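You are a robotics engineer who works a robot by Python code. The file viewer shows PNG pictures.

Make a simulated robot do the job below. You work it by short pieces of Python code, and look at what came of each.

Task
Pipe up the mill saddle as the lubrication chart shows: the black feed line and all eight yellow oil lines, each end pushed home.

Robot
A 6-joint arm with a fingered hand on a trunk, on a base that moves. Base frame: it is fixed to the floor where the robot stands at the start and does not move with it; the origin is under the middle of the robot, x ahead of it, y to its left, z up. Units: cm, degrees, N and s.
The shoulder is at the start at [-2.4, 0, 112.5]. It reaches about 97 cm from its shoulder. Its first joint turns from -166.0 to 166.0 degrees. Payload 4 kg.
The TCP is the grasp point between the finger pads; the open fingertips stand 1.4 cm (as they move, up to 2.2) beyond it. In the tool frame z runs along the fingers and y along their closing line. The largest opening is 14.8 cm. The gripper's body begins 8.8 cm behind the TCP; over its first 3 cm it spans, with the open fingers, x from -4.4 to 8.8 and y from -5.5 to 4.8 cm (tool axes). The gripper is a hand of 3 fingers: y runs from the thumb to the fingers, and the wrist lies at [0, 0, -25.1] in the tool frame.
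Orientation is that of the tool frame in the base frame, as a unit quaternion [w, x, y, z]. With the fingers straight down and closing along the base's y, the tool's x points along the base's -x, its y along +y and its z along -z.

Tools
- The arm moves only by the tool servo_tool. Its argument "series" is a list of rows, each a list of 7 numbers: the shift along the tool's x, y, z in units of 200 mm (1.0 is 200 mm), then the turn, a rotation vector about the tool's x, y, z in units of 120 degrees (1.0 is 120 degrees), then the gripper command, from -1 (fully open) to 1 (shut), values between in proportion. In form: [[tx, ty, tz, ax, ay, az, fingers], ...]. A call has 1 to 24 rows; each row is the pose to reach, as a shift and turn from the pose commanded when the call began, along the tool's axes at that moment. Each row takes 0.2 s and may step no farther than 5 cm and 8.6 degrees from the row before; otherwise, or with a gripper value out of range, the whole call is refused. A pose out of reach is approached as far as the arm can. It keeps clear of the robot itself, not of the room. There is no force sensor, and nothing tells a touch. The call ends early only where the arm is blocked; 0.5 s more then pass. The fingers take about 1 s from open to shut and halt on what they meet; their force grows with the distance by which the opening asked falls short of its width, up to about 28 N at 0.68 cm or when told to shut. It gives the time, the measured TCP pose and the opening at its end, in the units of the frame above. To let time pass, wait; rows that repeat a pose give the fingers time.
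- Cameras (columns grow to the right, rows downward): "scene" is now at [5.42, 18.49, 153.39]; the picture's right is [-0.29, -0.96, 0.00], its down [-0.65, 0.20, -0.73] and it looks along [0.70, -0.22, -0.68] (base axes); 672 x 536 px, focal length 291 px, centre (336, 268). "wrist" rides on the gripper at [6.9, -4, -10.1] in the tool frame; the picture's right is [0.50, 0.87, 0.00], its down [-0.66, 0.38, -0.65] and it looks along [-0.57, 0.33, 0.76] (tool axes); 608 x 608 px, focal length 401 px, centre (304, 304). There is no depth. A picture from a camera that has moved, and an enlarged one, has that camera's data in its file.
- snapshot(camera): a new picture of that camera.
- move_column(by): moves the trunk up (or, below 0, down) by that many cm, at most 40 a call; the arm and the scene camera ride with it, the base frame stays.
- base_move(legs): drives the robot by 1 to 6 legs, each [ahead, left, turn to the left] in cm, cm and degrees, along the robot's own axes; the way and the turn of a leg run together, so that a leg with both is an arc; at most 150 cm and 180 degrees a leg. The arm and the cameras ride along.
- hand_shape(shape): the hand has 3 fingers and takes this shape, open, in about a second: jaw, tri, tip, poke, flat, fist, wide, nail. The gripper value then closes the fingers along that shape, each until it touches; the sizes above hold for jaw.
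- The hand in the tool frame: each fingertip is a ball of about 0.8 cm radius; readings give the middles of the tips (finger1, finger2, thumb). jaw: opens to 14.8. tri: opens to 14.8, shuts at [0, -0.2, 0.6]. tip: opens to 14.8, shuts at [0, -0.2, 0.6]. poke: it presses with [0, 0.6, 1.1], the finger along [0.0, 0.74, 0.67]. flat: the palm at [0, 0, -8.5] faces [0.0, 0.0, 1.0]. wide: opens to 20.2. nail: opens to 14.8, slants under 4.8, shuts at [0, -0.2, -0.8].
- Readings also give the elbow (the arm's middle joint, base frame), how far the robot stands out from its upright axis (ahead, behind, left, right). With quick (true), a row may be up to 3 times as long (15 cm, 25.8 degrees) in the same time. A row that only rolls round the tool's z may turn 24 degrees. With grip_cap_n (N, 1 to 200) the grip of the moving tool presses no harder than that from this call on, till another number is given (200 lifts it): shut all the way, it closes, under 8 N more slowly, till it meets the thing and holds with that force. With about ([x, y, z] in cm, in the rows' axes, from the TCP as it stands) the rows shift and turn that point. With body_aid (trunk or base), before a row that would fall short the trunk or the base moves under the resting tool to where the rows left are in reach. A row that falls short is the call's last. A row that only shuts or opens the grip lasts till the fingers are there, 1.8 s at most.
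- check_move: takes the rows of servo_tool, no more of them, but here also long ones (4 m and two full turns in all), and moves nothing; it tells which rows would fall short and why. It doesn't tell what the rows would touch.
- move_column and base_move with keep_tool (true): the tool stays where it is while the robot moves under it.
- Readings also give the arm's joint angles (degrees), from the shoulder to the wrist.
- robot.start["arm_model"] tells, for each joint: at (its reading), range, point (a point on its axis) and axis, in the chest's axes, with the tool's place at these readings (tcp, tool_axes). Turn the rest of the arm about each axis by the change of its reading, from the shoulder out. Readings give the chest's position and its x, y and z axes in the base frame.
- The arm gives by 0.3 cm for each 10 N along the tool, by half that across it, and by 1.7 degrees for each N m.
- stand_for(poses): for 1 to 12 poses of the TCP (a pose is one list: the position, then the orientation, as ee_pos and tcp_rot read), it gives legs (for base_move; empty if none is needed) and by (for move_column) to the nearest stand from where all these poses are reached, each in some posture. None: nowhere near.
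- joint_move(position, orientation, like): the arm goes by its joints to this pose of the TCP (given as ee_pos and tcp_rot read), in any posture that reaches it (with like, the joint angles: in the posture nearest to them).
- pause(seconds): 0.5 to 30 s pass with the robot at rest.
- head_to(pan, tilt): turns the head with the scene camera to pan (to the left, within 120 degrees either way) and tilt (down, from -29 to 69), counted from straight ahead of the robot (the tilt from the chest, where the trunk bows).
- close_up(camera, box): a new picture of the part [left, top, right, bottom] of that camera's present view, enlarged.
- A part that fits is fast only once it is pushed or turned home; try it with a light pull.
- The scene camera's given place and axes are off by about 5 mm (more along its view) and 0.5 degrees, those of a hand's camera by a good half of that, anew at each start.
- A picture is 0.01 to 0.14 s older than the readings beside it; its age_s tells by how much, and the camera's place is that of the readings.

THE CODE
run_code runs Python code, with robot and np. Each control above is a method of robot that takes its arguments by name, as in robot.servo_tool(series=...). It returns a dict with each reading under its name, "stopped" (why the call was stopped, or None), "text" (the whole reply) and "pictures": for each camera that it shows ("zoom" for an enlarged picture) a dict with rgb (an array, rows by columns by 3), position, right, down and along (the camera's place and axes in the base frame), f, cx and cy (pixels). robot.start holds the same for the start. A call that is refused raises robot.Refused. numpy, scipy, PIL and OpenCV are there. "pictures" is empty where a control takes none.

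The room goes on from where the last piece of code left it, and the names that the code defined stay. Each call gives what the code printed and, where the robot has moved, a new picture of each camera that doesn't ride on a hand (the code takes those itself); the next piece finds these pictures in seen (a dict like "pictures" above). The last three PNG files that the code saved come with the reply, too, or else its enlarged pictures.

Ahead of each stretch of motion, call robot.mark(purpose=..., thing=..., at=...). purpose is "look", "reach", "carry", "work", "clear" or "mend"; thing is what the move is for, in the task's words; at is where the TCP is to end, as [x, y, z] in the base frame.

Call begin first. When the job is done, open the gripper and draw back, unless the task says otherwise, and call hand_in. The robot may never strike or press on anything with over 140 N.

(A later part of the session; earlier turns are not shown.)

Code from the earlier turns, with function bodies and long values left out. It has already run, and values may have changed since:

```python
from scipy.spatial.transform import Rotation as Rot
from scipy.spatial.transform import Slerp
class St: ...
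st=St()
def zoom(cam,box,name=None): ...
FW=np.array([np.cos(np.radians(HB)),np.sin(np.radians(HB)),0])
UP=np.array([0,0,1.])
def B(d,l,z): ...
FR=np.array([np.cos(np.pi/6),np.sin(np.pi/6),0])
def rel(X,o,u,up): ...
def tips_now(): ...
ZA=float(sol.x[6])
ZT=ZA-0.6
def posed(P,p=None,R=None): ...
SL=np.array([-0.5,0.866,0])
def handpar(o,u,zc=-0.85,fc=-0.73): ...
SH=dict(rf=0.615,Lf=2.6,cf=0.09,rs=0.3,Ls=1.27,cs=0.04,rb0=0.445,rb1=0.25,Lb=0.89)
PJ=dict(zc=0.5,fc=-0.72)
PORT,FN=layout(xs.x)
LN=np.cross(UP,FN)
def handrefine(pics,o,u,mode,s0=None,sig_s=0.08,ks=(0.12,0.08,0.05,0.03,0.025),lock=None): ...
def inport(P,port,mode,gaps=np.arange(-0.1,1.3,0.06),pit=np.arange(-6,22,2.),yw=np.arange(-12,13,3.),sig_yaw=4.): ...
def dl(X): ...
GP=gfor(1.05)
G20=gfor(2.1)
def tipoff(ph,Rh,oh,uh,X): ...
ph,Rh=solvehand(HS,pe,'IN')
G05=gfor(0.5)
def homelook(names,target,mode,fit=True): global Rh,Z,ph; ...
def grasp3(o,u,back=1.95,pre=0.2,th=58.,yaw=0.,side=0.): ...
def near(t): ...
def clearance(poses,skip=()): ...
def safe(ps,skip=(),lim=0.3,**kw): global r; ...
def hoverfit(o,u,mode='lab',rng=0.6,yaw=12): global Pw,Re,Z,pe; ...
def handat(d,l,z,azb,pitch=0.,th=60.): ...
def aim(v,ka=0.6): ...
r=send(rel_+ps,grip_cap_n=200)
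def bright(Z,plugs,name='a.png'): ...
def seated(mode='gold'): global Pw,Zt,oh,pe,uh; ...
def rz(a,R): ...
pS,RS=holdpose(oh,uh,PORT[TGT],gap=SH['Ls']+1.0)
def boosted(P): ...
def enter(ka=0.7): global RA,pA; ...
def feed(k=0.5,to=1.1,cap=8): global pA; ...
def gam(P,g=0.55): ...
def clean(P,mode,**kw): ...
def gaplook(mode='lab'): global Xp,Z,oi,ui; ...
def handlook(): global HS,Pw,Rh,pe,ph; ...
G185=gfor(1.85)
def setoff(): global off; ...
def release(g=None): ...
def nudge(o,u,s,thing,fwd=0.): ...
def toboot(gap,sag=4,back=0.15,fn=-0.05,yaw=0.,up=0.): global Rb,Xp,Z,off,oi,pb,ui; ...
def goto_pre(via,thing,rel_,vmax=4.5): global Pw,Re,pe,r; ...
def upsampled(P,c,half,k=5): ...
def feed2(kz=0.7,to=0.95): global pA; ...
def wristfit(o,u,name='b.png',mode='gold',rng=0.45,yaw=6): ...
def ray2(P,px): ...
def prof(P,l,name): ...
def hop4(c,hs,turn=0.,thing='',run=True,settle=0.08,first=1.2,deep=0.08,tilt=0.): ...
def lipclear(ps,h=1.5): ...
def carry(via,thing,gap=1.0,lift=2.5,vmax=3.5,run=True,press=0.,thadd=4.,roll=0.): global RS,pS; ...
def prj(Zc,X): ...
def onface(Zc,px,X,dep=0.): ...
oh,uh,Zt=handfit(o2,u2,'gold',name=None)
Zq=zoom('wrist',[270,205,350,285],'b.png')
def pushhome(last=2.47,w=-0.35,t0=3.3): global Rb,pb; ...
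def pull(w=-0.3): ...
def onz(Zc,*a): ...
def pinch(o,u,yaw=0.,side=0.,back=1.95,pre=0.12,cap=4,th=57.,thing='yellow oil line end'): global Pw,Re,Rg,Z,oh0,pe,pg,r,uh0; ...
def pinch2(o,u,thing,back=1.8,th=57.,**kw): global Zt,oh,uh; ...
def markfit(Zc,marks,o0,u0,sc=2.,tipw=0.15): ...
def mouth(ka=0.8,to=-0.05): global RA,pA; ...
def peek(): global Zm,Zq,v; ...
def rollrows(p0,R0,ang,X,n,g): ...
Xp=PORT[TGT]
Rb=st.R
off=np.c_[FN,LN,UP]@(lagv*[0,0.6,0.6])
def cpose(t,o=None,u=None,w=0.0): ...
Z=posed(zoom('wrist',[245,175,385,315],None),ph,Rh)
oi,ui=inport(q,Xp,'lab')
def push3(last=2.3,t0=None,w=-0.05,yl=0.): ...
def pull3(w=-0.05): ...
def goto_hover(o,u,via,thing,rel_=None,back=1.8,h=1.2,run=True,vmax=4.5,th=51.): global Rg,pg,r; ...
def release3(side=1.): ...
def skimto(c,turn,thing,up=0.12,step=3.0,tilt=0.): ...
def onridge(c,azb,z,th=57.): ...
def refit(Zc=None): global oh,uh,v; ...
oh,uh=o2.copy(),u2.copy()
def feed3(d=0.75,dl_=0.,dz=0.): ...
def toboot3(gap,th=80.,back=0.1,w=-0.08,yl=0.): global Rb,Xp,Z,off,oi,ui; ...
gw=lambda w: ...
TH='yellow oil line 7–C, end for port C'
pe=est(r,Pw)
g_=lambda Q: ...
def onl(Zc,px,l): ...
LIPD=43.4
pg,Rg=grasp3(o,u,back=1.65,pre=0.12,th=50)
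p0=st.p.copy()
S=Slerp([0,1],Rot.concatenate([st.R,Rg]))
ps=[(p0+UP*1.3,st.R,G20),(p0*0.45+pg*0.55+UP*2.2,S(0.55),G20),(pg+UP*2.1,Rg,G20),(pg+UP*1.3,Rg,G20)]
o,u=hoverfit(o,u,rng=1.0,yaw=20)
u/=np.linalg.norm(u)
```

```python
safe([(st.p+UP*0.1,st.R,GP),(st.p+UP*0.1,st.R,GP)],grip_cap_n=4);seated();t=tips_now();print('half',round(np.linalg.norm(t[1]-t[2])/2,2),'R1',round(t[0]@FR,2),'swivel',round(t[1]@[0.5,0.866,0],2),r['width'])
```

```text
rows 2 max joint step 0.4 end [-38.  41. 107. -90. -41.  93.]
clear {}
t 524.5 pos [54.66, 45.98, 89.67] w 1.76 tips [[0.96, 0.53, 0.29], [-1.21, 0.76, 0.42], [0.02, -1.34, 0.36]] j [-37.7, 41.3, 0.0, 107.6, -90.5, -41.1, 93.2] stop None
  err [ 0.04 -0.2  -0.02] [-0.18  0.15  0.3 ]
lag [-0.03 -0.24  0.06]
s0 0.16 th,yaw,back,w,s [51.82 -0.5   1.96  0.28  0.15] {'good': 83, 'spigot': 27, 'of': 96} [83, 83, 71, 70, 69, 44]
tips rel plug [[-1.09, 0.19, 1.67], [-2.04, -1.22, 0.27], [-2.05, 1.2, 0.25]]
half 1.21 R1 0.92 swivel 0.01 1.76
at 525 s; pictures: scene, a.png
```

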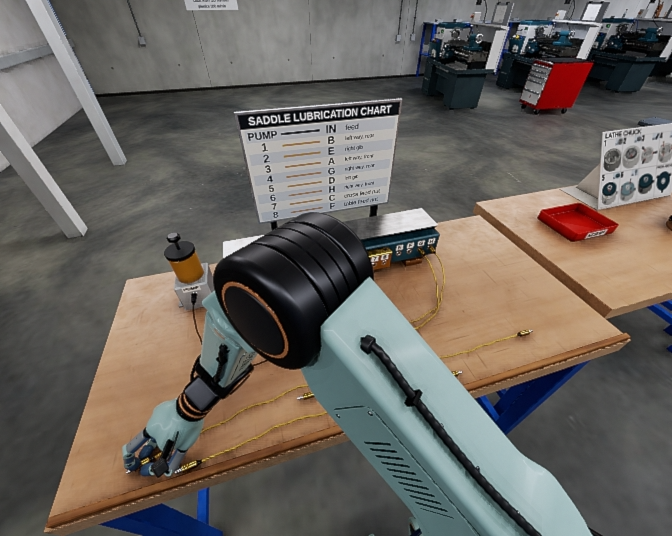

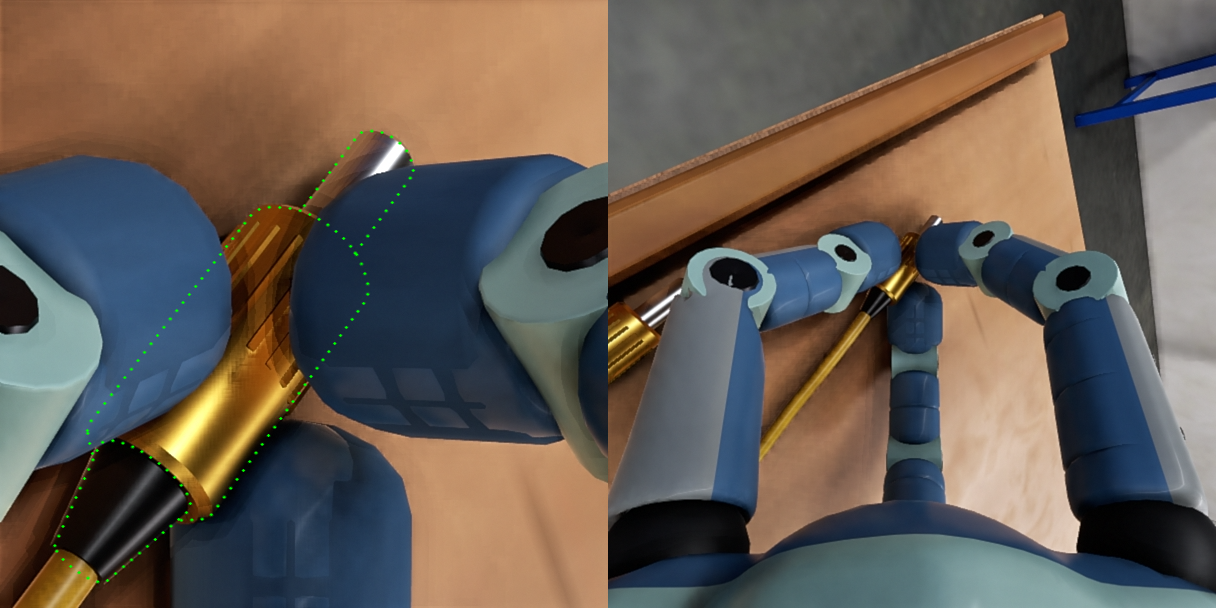

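```python
hop4(B(LIPD-0.05,52.8,ZA),1.5,turn=-7,thing=TH,tilt=-6,settle=0.0,deep=0.15);print(((pe+st.R.apply(tips_now()))[:,2]-ZT).round(2),[dl(x)[0].round(2) for x in pe+st.R.apply(tips_now())])
```

```text
[[0.0, 1.41], [0.76, 2.21], [3.58, 2.9], [5.06, 2.9], [5.06, 2.35], [5.06, 1.9], [5.06, 1.5]]
rows 7 max joint step 14.6 end [-42.  39. 120. -64. -45.  73.]
clear {}
t 526.4 pos [49.6, 46.77, 90.83] w 1.57 tips [[0.98, 0.63, 0.52], [-0.91, 0.9, 0.34], [0.0, -1.37, 0.52]] j [-41.7, 38.5, 0.0, 120.6, -64.3, -45.0, 73.4] stop None
  err [-0.05 -0.14  0.4 ] [ 0.03 -0.28  0.27]
lag [ 0.   -0.17  0.45]
s0 0.05 th,yaw,back,w,s [58.09 -1.62  2.08 -0.26  0.04] {'good': 71, 'spigot': 27, 'of': 75} [71, 71, 54, 52, 50, 49]
tips rel plug [[-1.14, -0.01, 1.2], [-2.04, -1.21, 0.0], [-2.09, 1.18, -0.34]]
width 1.57
[3.4 2.2 1.9] [np.float64(43.14), np.float64(44.45), np.float64(42.08)]
at 526 s; pictures: scene, a.png
```

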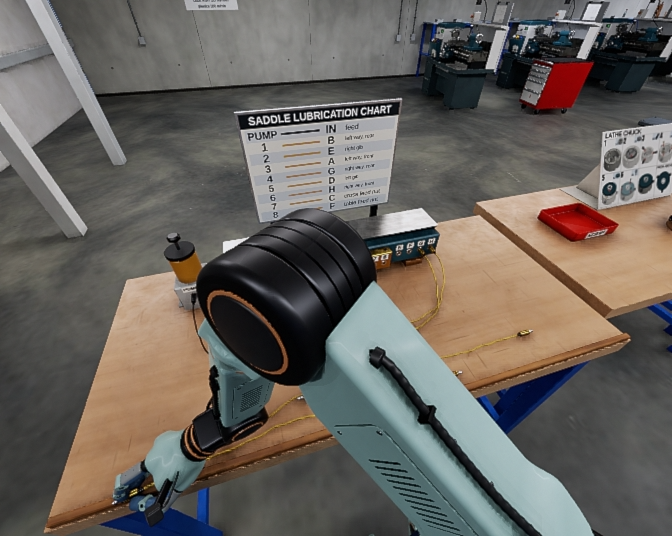

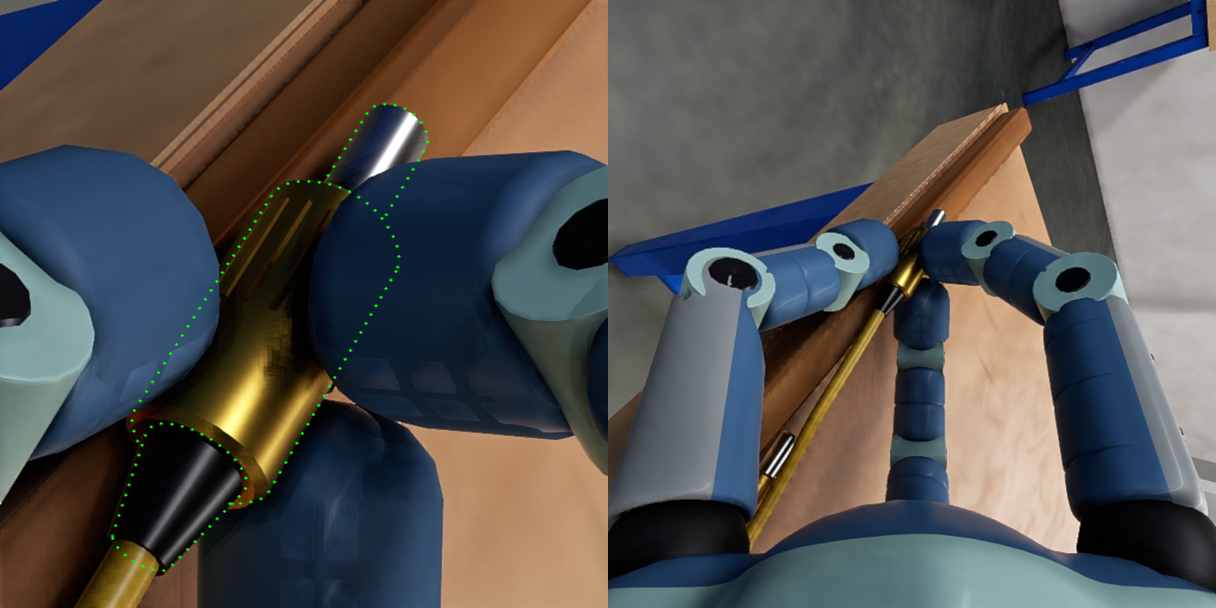

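```python
safe([(st.p-FW*0.17,st.R,GP),(st.p-FW*0.32,st.R,GP)],grip_cap_n=4);seated();print(r['width'],((pe+st.R.apply(tips_now()))[:,2]-ZT).round(2),[dl(x)[0].round(2) for x in pe+st.R.apply(tips_now())])
```

```text
rows 2 max joint step 0.8 end [-42.  39. 121. -63. -45.  73.]
clear {}
t 527.0 pos [49.54, 46.89, 90.75] w 1.45 tips [[1.02, 0.68, 0.51], [-0.92, 0.97, 0.44], [-0.02, -1.31, 0.55]] j [-41.9, 38.5, 0.0, 121.0, -63.6, -45.1, 72.8] stop None
  err [ 0.21 -0.06  0.32] [ 0.12 -0.34  0.24]
lag [ 0.24 -0.16  0.38]
s0 0.12 th,yaw,back,w,s [58.3  -1.55  2.07 -0.3   0.1 ] {'good': 68, 'spigot': 25, 'of': 76} [68, 68, 56, 55, 55, 51]
tips rel plug [[-1.08, -0.06, 1.27], [-1.97, -1.26, 0.07], [-2.03, 1.23, -0.38]]
1.45 [3.43 2.23 1.83] [np.float64(43.16), np.float64(44.47), np.float64(42.0)]
at 527 s; pictures: scene, a.png
```

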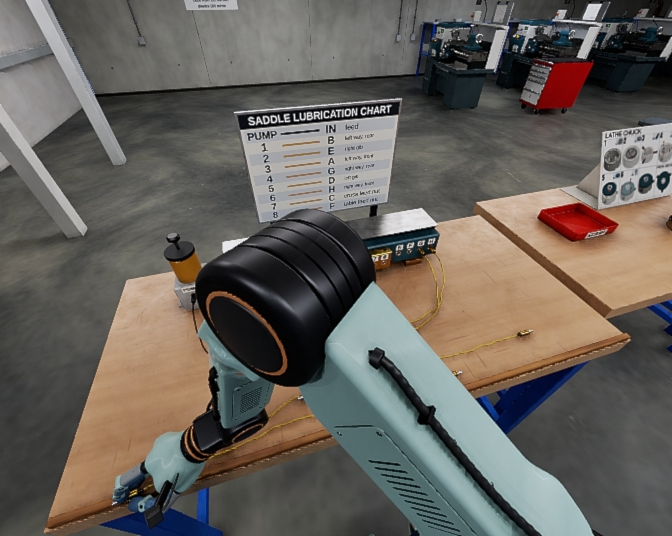

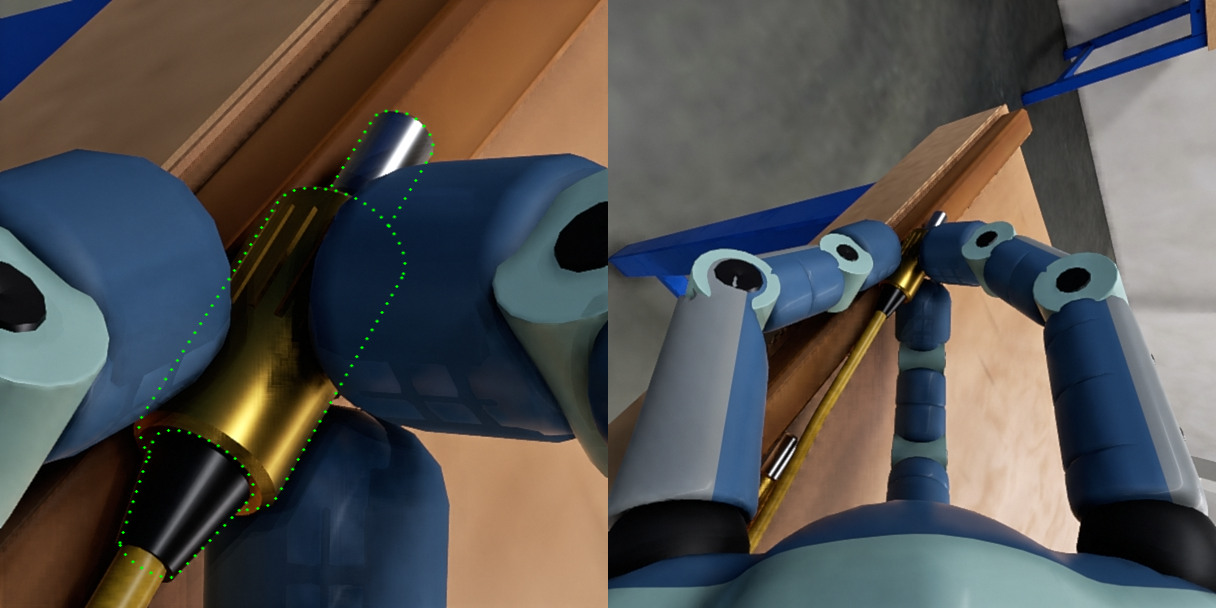

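```python
TGT='C'
via=[handat(52,49,97,72),handat(66,33,99,26)]
ps=carry(via,TH,run=False,roll=0,thadd=11)
clearance([(pS+FN*1.6,RS,GP)])
carry(via,TH,roll=0,thadd=11,lift=2.2);refit();bright(Zt,[(oh,uh)])
```

```text
[[-42.0, 38.0, 121.0, -64.0, -45.0, 73.0], [-40.0, 31.0, 125.0, -53.0, -43.0, 73.0], [-38.0, 26.0, 130.0, -32.0, -42.0, 66.0], [-34.0, 23.0, 133.0, -9.0, -42.0, 58.0], [-32.0, 24.0, 130.0, 14.0, -42.0, 50.0], [-30.0, 35.0, 120.0, 32.0, -53.0, 46.0], [-27.0, 43.0, 109.0, 36.0, -52.0, 43.0]] 7.8
rows 18 max joint step 7.8 end [-27.  43. 109.  36. -52.  43.]
True
clear {'plugB': (1.45, 17, 25), 'plugD': (1.69, 17, 13), 'saddle': (2.75, 17, 0)}
clear {'saddle': (1.15, 0, 0), 'plugB': (0.54, 0, 27), 'plugD': (0.84, 0, 15)}
[[-42.0, 38.0, 121.0, -64.0, -45.0, 73.0], [-40.0, 31.0, 125.0, -53.0, -43.0, 73.0], [-38.0, 26.0, 130.0, -31.0, -42.0, 66.0], [-34.0, 23.0, 133.0, -9.0, -42.0, 58.0], [-32.0, 24.0, 130.0, 14.0, -42.0, 50.0], [-30.0, 35.0, 120.0, 32.0, -53.0, 46.0], [-27.0, 43.0, 109.0, 36.0, -52.0, 43.0]] 7.8
rows 18 max joint step 7.8 end [-27.  43. 109.  36. -52.  43.]
clear {'plugB': (1.45, 17, 25), 'plugD': (1.69, 17, 13), 'saddle': (2.75, 17, 0)}
t 531.1 pos [83.24, 14.45, 94.4] w 1.21 tips [[0.72, 0.38, 0.36], [-1.22, 0.8, 0.62], [0.02, -1.44, 0.52]] j [-26.8, 42.5, 0.0, 108.8, 36.1, -52.1, 43.0] stop None
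  err [ 0.04 -0.09 -0.  ] [-0.25  0.15  0.13]
[('C', np.float64(1.0)), ('2', np.float64(1.02))]
dp [-0.08 -0.09 -0.04] dr [-0.11  0.05  0.04] res [-0.1, 0.1, 0.5, -0.2]
s0 0.05 th,yaw,back,w,s [61.06  0.47  2.11 -0.08  0.06] {'good': 92, 'spigot': 26, 'of': 99} [92, 85, 62, 61, 58, 36]
tip: depth -1.09 left -0.21 up 0.25 yaw -1.9 pitch 7.9
lag [-0.09 -0.14  0.  ] width 1.21
[62.04  1.02  1.96 -0.26 -0.06] {'good': 78, 'spigot': 24, 'of': 93}
tip: depth -1.25 left -0.12 up 0.35 yaw -2.5 pitch 6.9
at 531 s; pictures: scene, a.png
```

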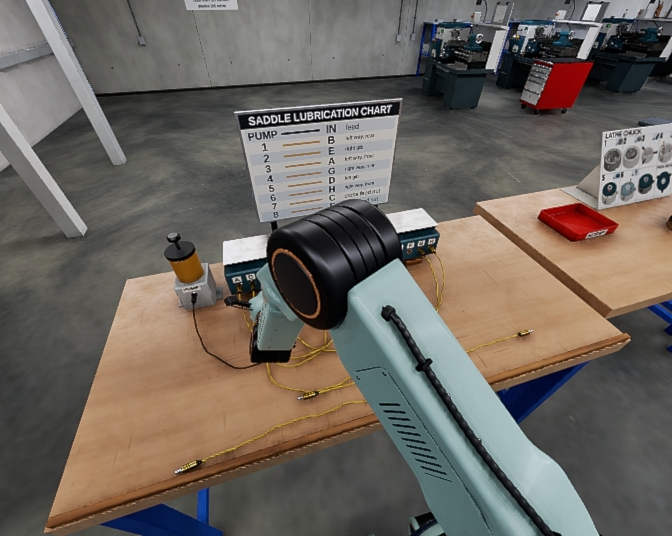

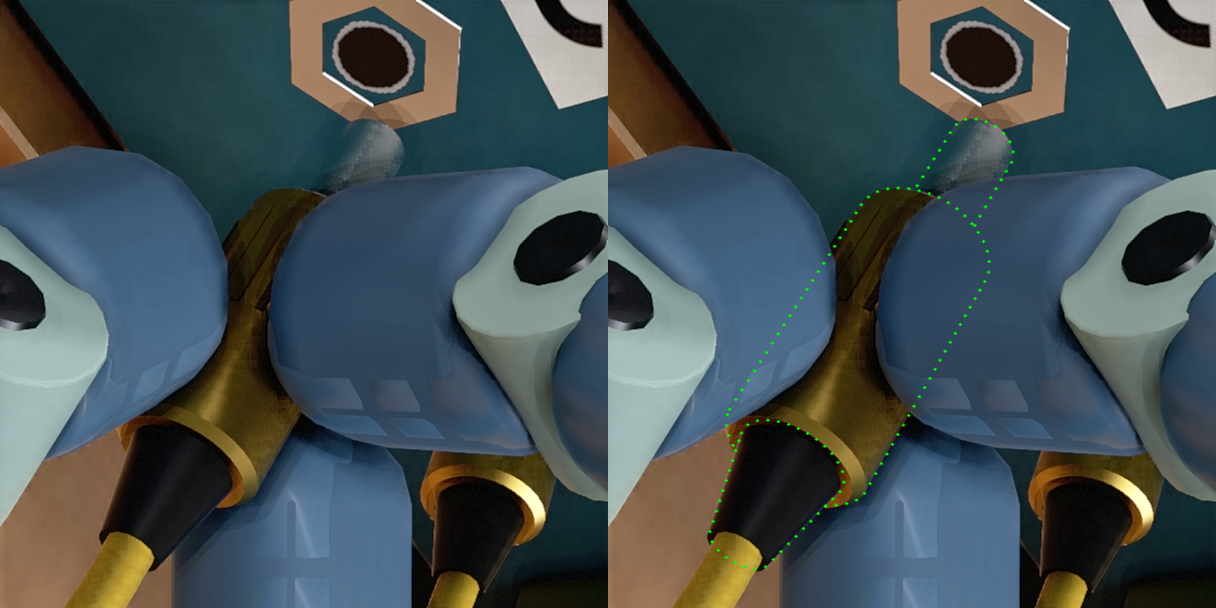

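```python
t=tips_now();s0=float(((t[1]+t[2])/2)@SL)-0.06
oh,uh,inf=handrefine([Zt],oh,uh,'gold',s0=s0,sig_s=0.05,ks=(0.05,0.04,0.03,0.025));print(np.round(handpar(oh,uh,**PJ),2),inf);v=tipoff(ph,Rh,oh,uh,PORT[TGT])
for ka in(0.5,0.9):
    pA,RA=aim(v,ka)
    for ro in(0,-45,-52):
        q=rollrows(pA,RA,ro,PORT[TGT],1,GP)[0];print(ka,ro,end=' ');clearance([(q[0]+FN*0.6,q[1],1-1.25/7.4)])
```

```text
[61.55  0.74  2.03 -0.17 -0.  ] {'good': 85, 'spigot': 25, 'of': 97}
tip: depth -1.17 left -0.16 up 0.30 yaw -2.2 pitch 7.4
0.5 0 clear {'saddle': (0.85, 0, 0), 'table': (2.85, 0, 0), 'plugB': (0.39, 0, 27), 'plugD': (0.73, 0, 15)}
0.5 -45 clear {'saddle': (0.85, 0, 0), 'table': (2.85, 0, 0), 'plugB': (0.92, 0, 2), 'plugD': (1.3, 0, 14)}
0.5 -52 clear {'saddle': (0.85, 0, 0), 'table': (2.85, 0, 0), 'plugB': (0.58, 0, 2), 'plugD': (1.4, 0, 12)}
0.9 0 clear {'saddle': (0.77, 0, 0), 'table': (2.77, 0, 0), 'plugB': (0.45, 0, 27), 'plugD': (0.63, 0, 15)}
0.9 -45 clear {'saddle': (0.77, 0, 0), 'table': (2.77, 0, 0), 'plugB': (0.98, 0, 2), 'plugD': (1.43, 0, 12)}
0.9 -52 clear {'saddle': (0.77, 0, 0), 'table': (2.77, 0, 0), 'plugB': (0.62, 0, 2), 'plugD': (1.53, 0, 12)}
at 531 s; pictures: scene
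```

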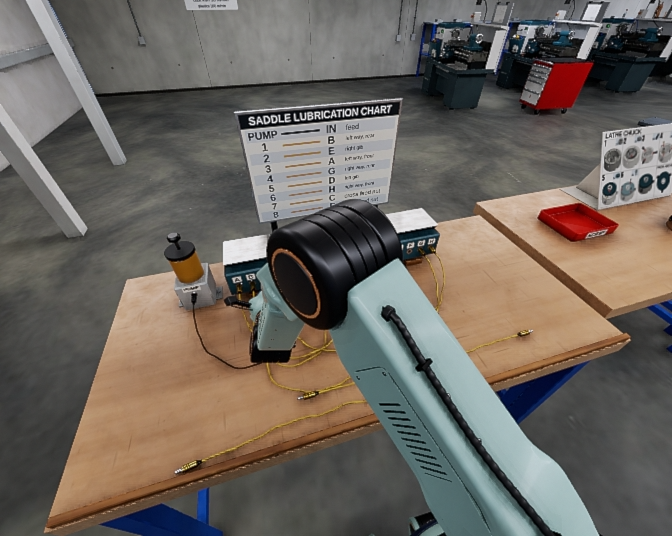

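```python
mouth(0.85,to=0.0)
```

```text
rows 2 max joint step 10.4 end [-25.  41. 106.  37. -41.  39.]
clear {'saddle': (1.43, 1, 0), 'plugB': (0.79, 1, 26), 'plugD': (1.03, 1, 14)}
t 532.0 pos [84.43, 14.62, 94.42] w 1.03 tips [[0.72, 0.38, 0.36], [-1.15, 0.74, 0.54], [-0.03, -1.32, 0.58]] j [-25.3, 40.5, 0.0, 105.7, 38.0, -41.2, 38.4] stop None
  err [ 0.01  0.18 -0.06] [-0.12  0.06 -0.  ]
dp [-0.1  -0.01 -0.06] dr [ 0.06 -0.   -0.11] res [-0.4, 0.4]
['2'] lag [-0.1   0.09  0.03] width 1.03
tip: depth -0.02 left 0.22 up 0.03 yaw -0.5 pitch 1.2
bore px [[407. 123.]] tip px [[395.  99.]]
at 532 s; pictures: scene, a.png
```

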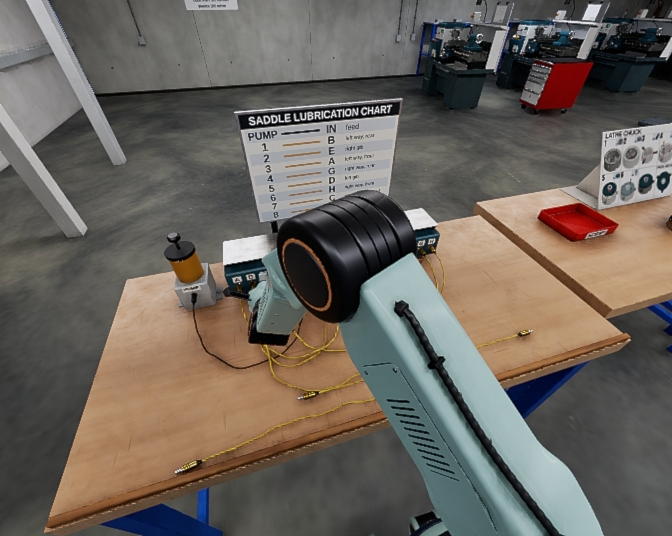

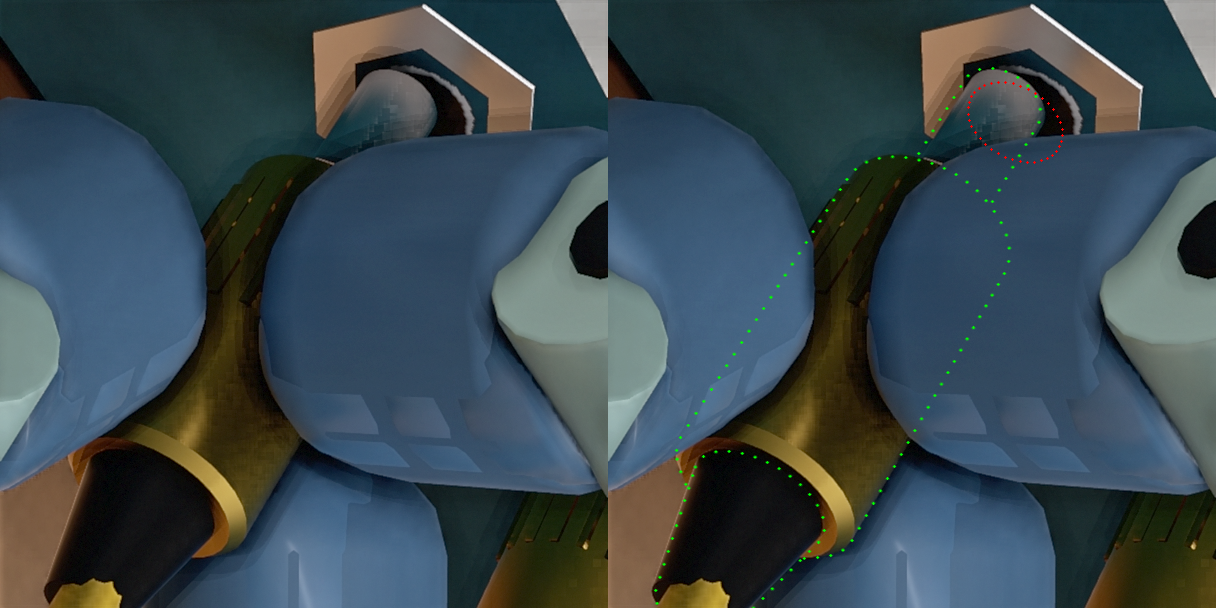

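```python
b_=onface(Zq,(421,111),PORT[TGT]);print(b_.round(2))
for dep in(-0.15,-0.05,0.05): print((onface(Zq,(396,99),PORT[TGT],dep)-b_).round(2))
```

```text
[0.   0.07 0.17]
[-0.15  0.24 -0.01]
[-0.05  0.17 -0.1 ]
[ 0.05  0.11 -0.18]
at 532 s; pictures: none, as the robot has not moved
```

```python
sh=-LN*0.17+UP*0.11;p0=st.p.copy()
safe([(p0-FN*0.12+sh*0.8,RA,GP),(p0-FN*0.02+sh,RA,GP),(p0+FN*0.25+sh,RA,GP)],lim=-0.5);peek()
```

```text
rows 3 max joint step 1.0 end [-25.  41. 105.  37. -41.  39.]
clear {'saddle': (1.18, 2, 0), 'plugB': (0.8, 2, 26), 'plugD': (0.76, 2, 14)}
t 533.1 pos [84.59, 14.3, 94.56] w 0.95 tips [[0.92, 0.55, 0.52], [-1.18, 0.78, 0.82], [-0.03, -1.32, 0.58]] j [-25.0, 40.5, 0.0, 105.5, 37.8, -40.9, 38.4] stop None
  err [-0.05  0.06 -0.03] [-0.12  0.06 -0.  ]
dp [-0.1  -0.04 -0.  ] dr [-0.    0.01 -0.11] res [-0.1, 0.5]
['2'] lag [-0.16  0.04  0.04] width 0.95
tip: depth 0.17 left 0.01 up 0.15 yaw -0.5 pitch 1.2
bore px [[369. 119.]] tip px [[395.  99.]]
at 533 s; pictures: scene, a.png
```

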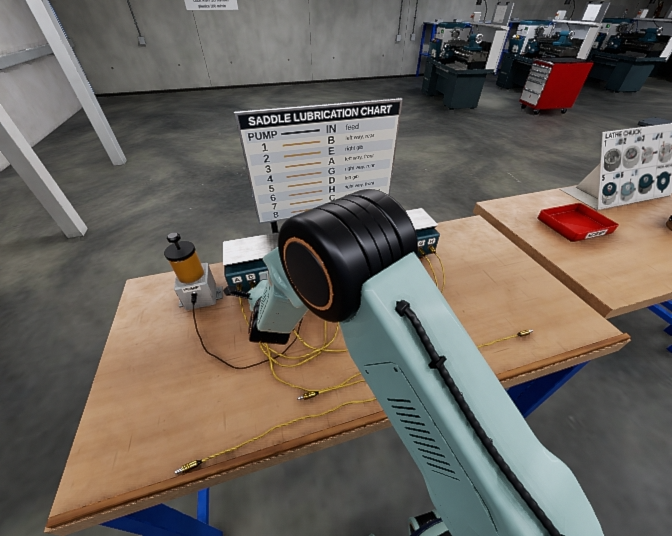

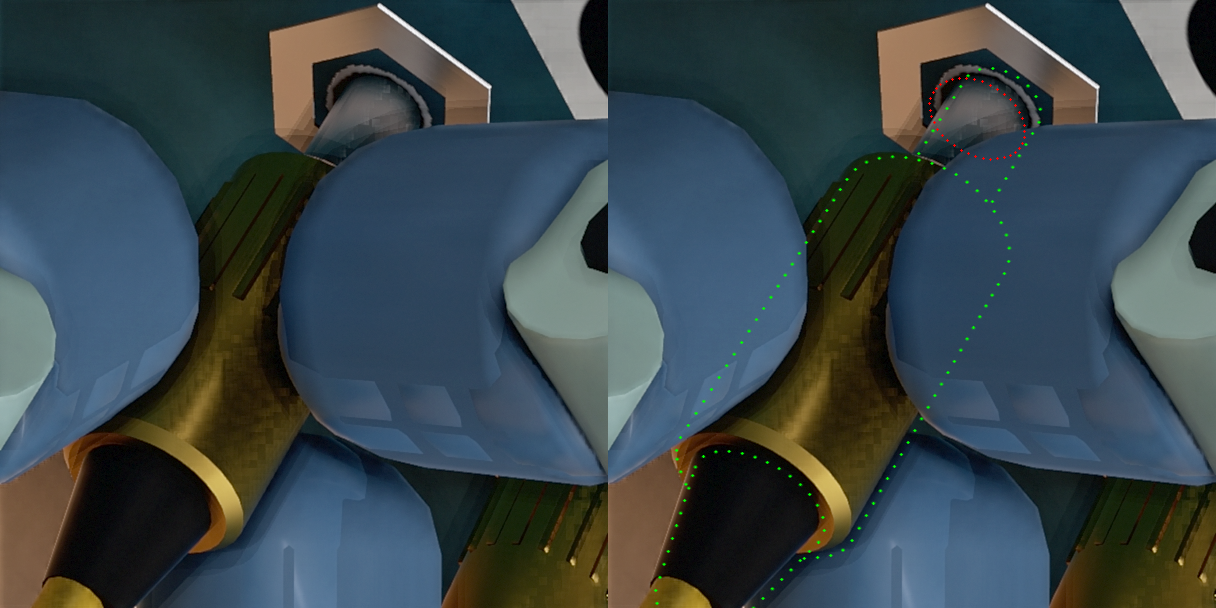

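```python
feed3(0.7,dz=-0.04)
```

```text
rows 4 max joint step 0.7 end [-24.  41. 104.  37. -40.  38.]
clear {'saddle': (0.55, 3, 0), 'plugB': (0.48, 3, 27), 'plugD': (0.43, 3, 15), 'table': (2.55, 3, 0)}
t 534.1 pos [85.07, 14.17, 94.56] w 0.85 tips [[0.5, 0.3, 0.36], [-1.0, 0.82, 0.65], [-0.01, -1.29, 0.6]] j [-24.7, 40.9, 0.0, 104.5, 37.9, -40.3, 38.0] stop None
  err [-0.27  0.02  0.01] [-0.18  0.12 -0.18]
dp [-0.06 -0.02 -0.01] dr [ 0.    0.   -0.06] res [-0.1, 0.3]
['2'] lag [-0.35 -0.01  0.05] width 0.85
gap 0.82 sag 3.0 yaw 0.0 {'n': 179, 'good': 45, 'rms': 0.005202020789460659} 0.243
tips [[-1.28, 0.02, 1.21], [-1.48, -1.21, 0.22], [-1.58, 1.1, 0.03]]
at 534 s; pictures: scene, a.png
```

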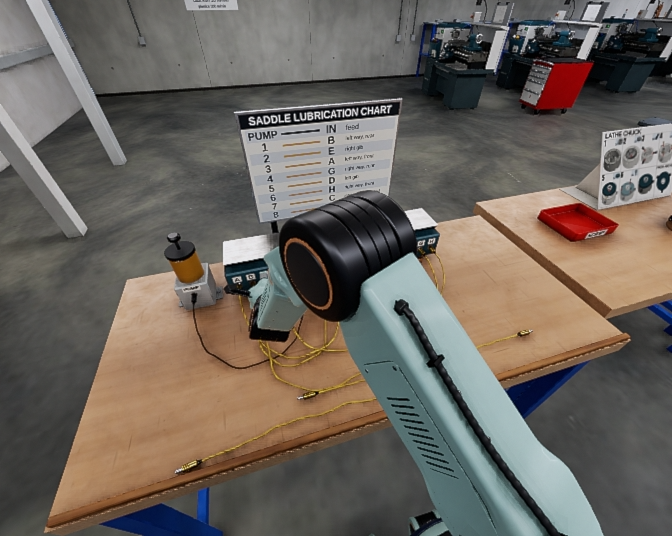

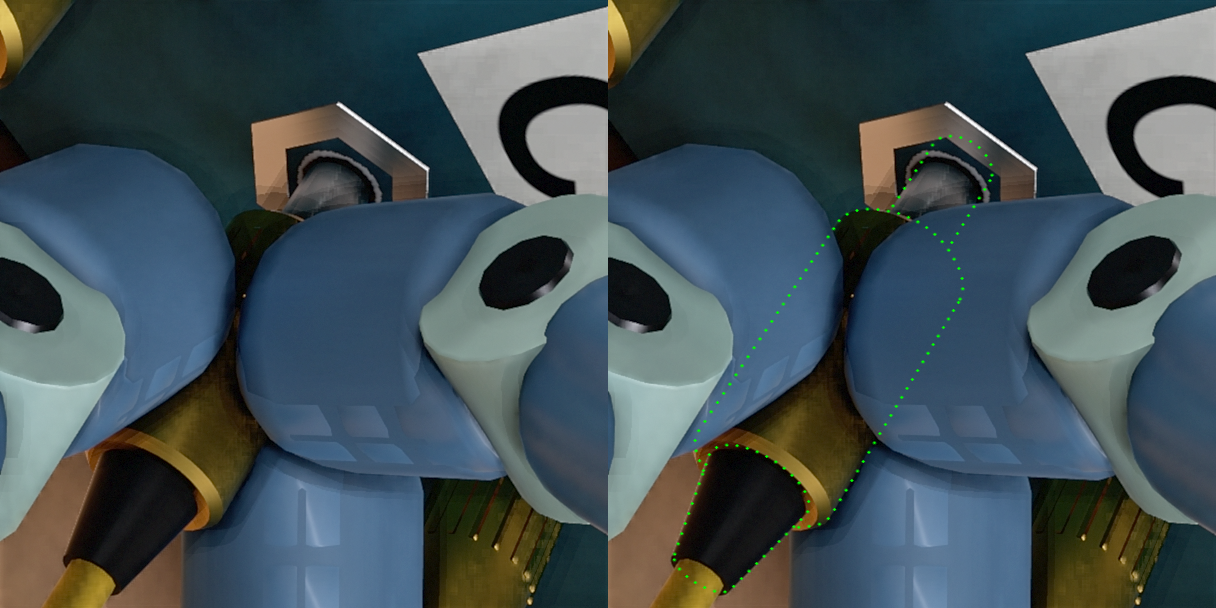

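```python
toboot3(0.82,back=0.22,w=-0.18)
```

```text
rows 3 max joint step 13.4 end [-26.  48. 109.  29. -65.  49.]
clear {'saddle': (0.51, 0, 0), 'table': (2.51, 0, 0), 'plugB': (0.36, 0, 27), 'plugD': (0.31, 0, 15)}
t 535.2 pos [83.21, 14.47, 93.82] w 1.91 tips [[1.49, 0.72, 0.63], [-1.56, 0.93, 0.58], [0.01, -1.72, 0.69]] j [-26.4, 47.5, 0.0, 109.5, 29.8, -64.7, 48.6] stop None
  err [0.18 0.01 0.07] [ 0.03  0.15 -0.23]
dp [-0.04 -0.01 -0.04] dr [ 0.05 -0.   -0.04] res [-0.2, 0.2]
['2'] lag [0.03 0.02 0.04] width 1.91
gap 1.05 sag 5.5 yaw -0.7 {'n': 165, 'good': 84, 'rms': 0.006742994647092851} 0.452
[[-3.7, 0.09, 1.49], [-4.19, -1.59, -1.11], [-4.19, 1.54, -1.01]] [[-4.14  0.02 -0.17]]
at 535 s; pictures: scene, a.png
```

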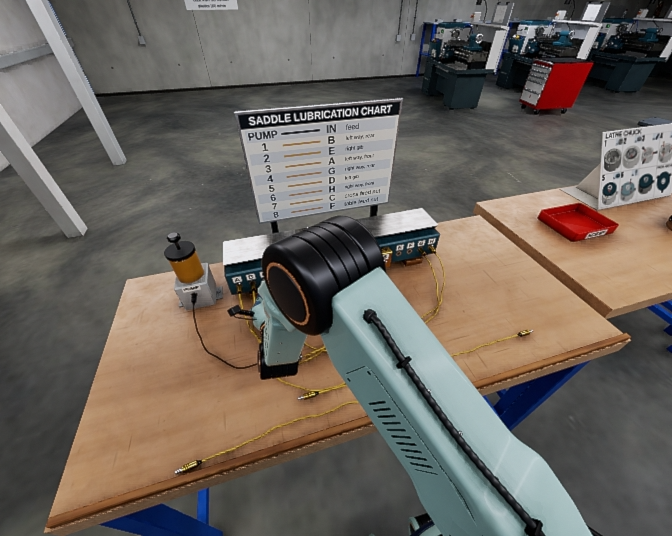

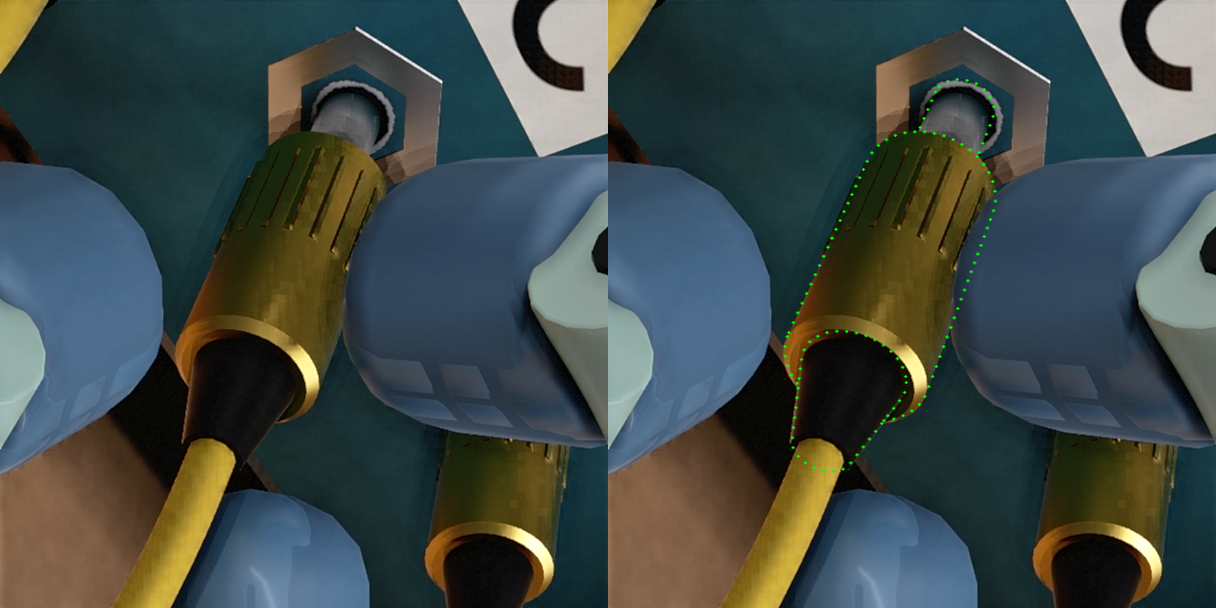

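```python
pb=cpose(3.4,oi,ui,w=0.0)
robot.mark(purpose='work',thing='yellow oil line end in port C (push home)',at=cpose(1.9,w=0).tolist())
rows=[(pb,Rb,G185),(pb,Rb,G05),(pb,Rb,G05),(cpose(4.25,w=-0.2),Rb,G05),(cpose(3.95,w=-0.05),Rb,G05)]+[(cpose(t,w=0.0),Rb,G05) for t in(3.6,3.25,2.9,2.55,2.2,1.9)]
safe(rows,grip_cap_n=6,lim=-0.5);homelook(near(TGT),TGT,'gold');bright(Z,[(Xp,FN)])
```

```text
rows 11 max joint step 0.9 end [-25.  49. 105.  29. -62.  48.]
clear {'plugB': (0.67, 10, 27), 'plugD': (0.63, 10, 15), 'saddle': (0.86, 10, 0), 'table': (2.86, 10, 0)}
t 538.2 pos [85.05, 14.25, 93.75] w 0.39 tips [[1.08, 0.65, 0.63], [-1.1, 0.73, 0.82], [-0.07, -1.32, 0.69]] j [-25.4, 48.6, 0.0, 105.7, 29.2, -62.3, 47.5] stop None
  err [-0.23  0.09 -0.19] [0.   0.13 0.04]
dp [-0.06 -0.02 -0.02] dr [ 0.02 -0.   -0.06] res [-0.1, 0.3]
['2'] lag [-0.25  0.07 -0.12] tips [[-1.67, 0.13, 1.04], [-2.02, -1.12, -0.76], [-2.09, 1.09, -0.76]]
at 538 s; pictures: scene, a.png
```

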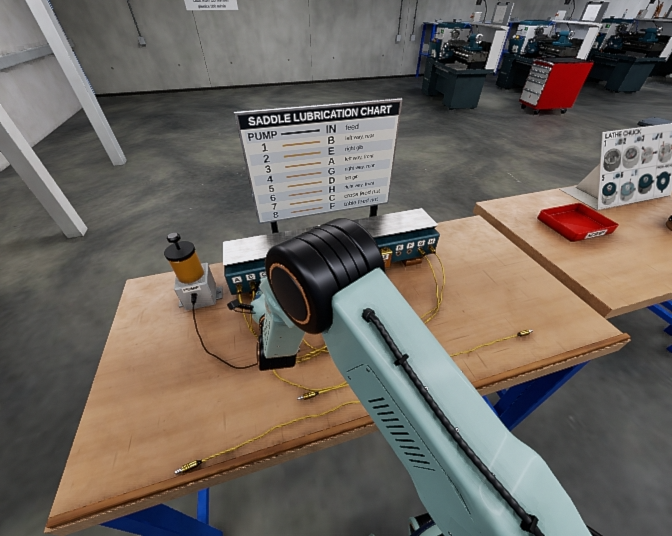

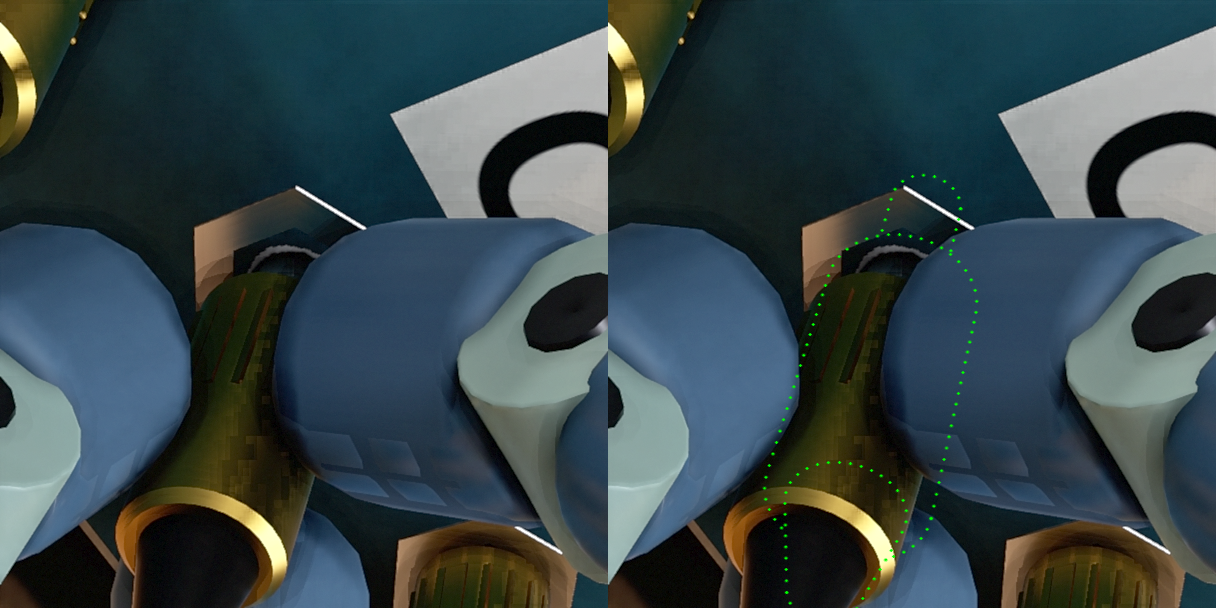

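```python
handlook();toboot3(0.72,back=0.15,w=-0.03)
```

```text
dp [-0.06 -0.02 -0.02] dr [ 0.02 -0.   -0.06] res [-0.1, 0.3]
['2'] lag [-0.25  0.07 -0.11] width 0.39
rows 3 max joint step 3.0 end [-26.  49. 109.  29. -68.  49.]
clear {'saddle': (0.86, 0, 0), 'table': (2.86, 0, 0), 'plugB': (0.56, 0, 27), 'plugD': (0.52, 0, 15)}
t 539.3 pos [83.19, 14.25, 93.89] w 2.09 tips [[1.5, 0.87, 0.66], [-1.48, 0.76, 0.48], [0.06, -1.84, 0.64]] j [-26.2, 48.7, 0.0, 109.3, 28.6, -68.0, 49.6] stop None
  err [ 0.07 -0.15 -0.09] [-0.04  0.07  0.12]
dp [-0.01  0.02 -0.1 ] dr [ 0.1  -0.   -0.01] res [-0.5, 0.1]
['2'] lag [ 0.05 -0.13 -0.13] width 2.09
gap 0.60 sag 2.5 yaw -0.7 {'n': 159, 'good': 108, 'rms': 0.005033219264949785} 0.546
[[-3.57, -0.15, 1.62], [-4.19, -1.63, -0.98], [-4.07, 1.41, -0.97]] [[-4.02 -0.17 -0.09]]
at 539 s; pictures: scene, a.png
```

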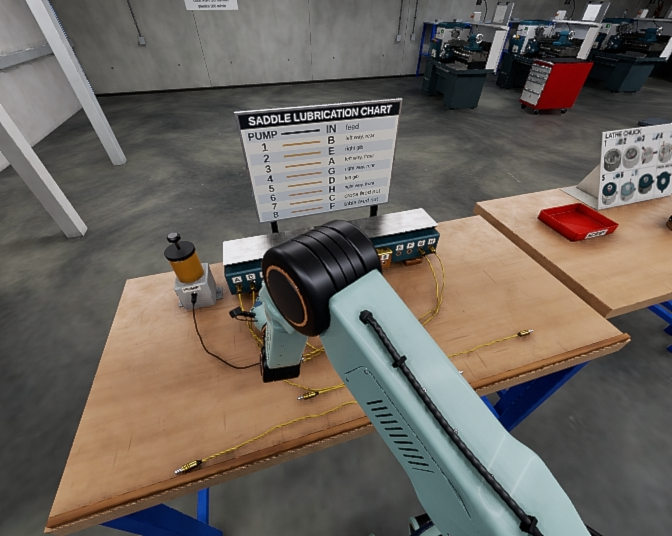

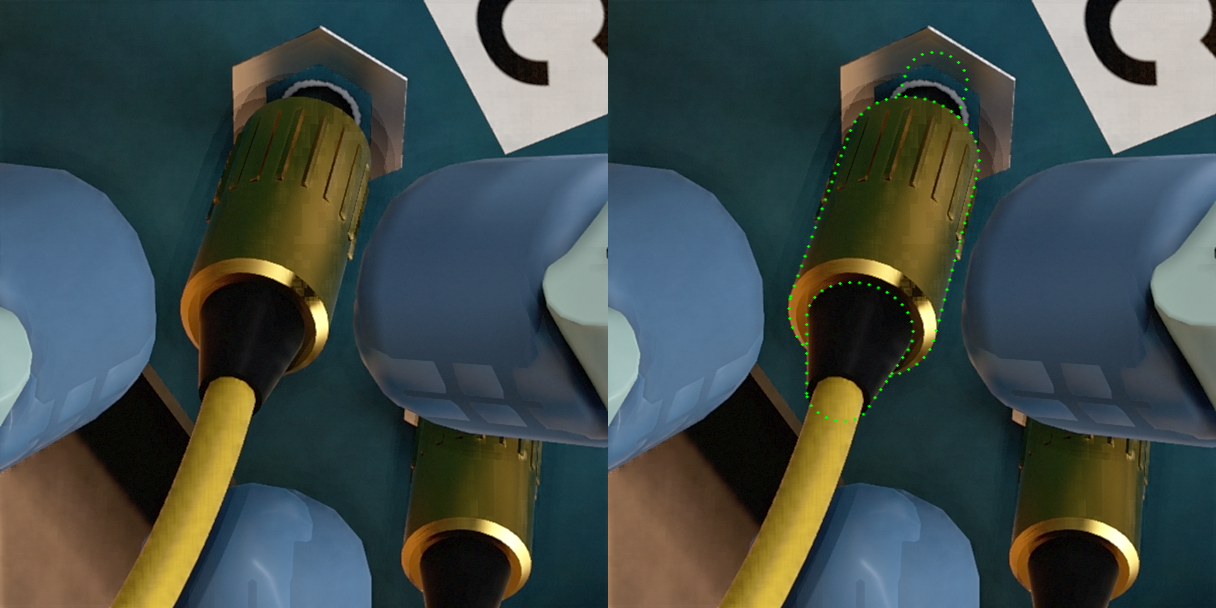

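```python
import inspect
r=robot.snapshot(camera='wrist')
print(r['text'])
from PIL import Image
Image.fromarray(r['pictures']['wrist']['rgb']).save('w.png')
```

```text
taken
at 539 s; pictures: w.png
```

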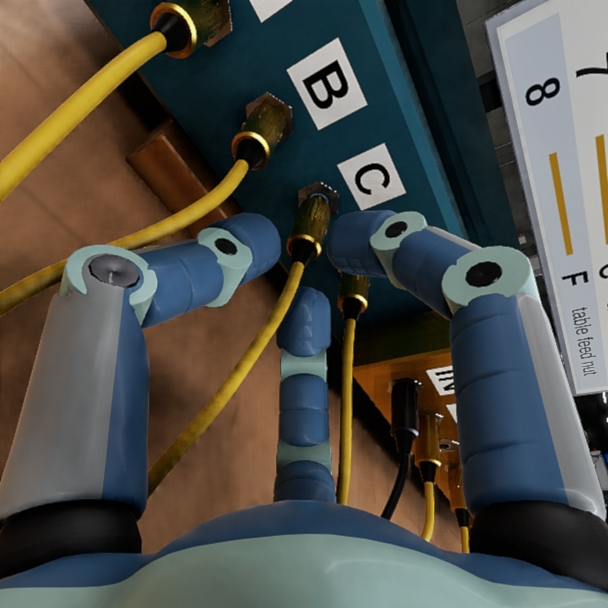

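```python
print(SH)
print(rel(ph+Rh.apply(tips_now()),Xp,FN,UP).round(2), tips_now().round(2))
print(off, rel(cpose(4.15,w=0),Xp,FN,UP), rel(st.p,Xp,FN,UP))
```

```text
{'rf': 0.615, 'Lf': 2.6, 'cf': 0.09, 'rs': 0.3, 'Ls': 1.27, 'cs': 0.04, 'rb0': 0.445, 'rb1': 0.25, 'Lb': 0.89}
[[-3.57 -0.15  1.62]
 [-4.19 -1.63 -0.98]
 [-4.07  1.41 -0.97]] [[ 1.54  0.86  0.69]
 [-1.52  0.81  0.53]
 [ 0.03 -1.81  0.65]]
[-0.01 -0.07 -0.08] [[-4.69  0.07  0.17]] [[-4.61 -0.04  0.13]]
at 539 s; pictures: scene
```

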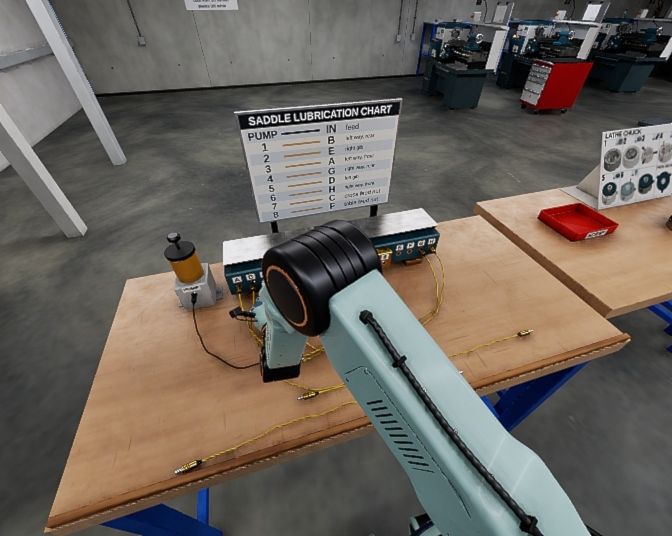

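```python
robot.mark(purpose='work',thing='yellow oil line end in port C (push home)',at=cpose(1.85,w=0).tolist())
pb=cpose(4.3,w=-0.05)+LN*0.03
safe([(pb,Rb,G05),(pb,Rb,G05)],grip_cap_n=6,lim=-0.5)
print(tips_now().round(2),r['width'])
handlook();Z=posed(zoom('wrist',[245,175,385,315],None),ph,Rh);q=gam(Z);q['keepfm']=True;oi,ui=inport(q,Xp,'lab');bright(Z,[(oi,ui)])
print(rel(ph+Rh.apply(tips_now()),Xp,FN,UP).round(2).tolist())
```

```text
rows 2 max joint step 0.3 end [-27.  49. 110.  29. -68.  50.]
clear {'plugB': (1.79, 1, 25), 'plugD': (1.94, 0, 13)}
t 540.2 pos [82.89, 14.68, 93.81] w 0.85 tips [[0.77, 0.39, 0.46], [-0.86, 0.52, 0.53], [0.0, -1.0, 0.56]] j [-26.6, 48.7, 0.0, 109.5, 29.0, -68.3, 49.6] stop None
  err [-0.02  0.11 -0.16] [0.03 0.04 0.04]
[[ 0.82  0.46  0.54]
 [-0.87  0.56  0.6 ]
 [ 0.04 -1.01  0.58]] 0.85
dp [0. 0. 0.] dr [0. 0. 0.] res []
[] lag [ 0.02  0.03 -0.05] width 0.85
gap 0.46 sag 1.2 yaw -5.8 {'n': 154, 'good': 35, 'rms': 0.006068020832751685} 0.222
[[-4.13, 0.15, 0.9], [-4.31, -0.78, -0.5], [-4.34, 1.03, -0.5]]
at 540 s; pictures: scene, a.png
```

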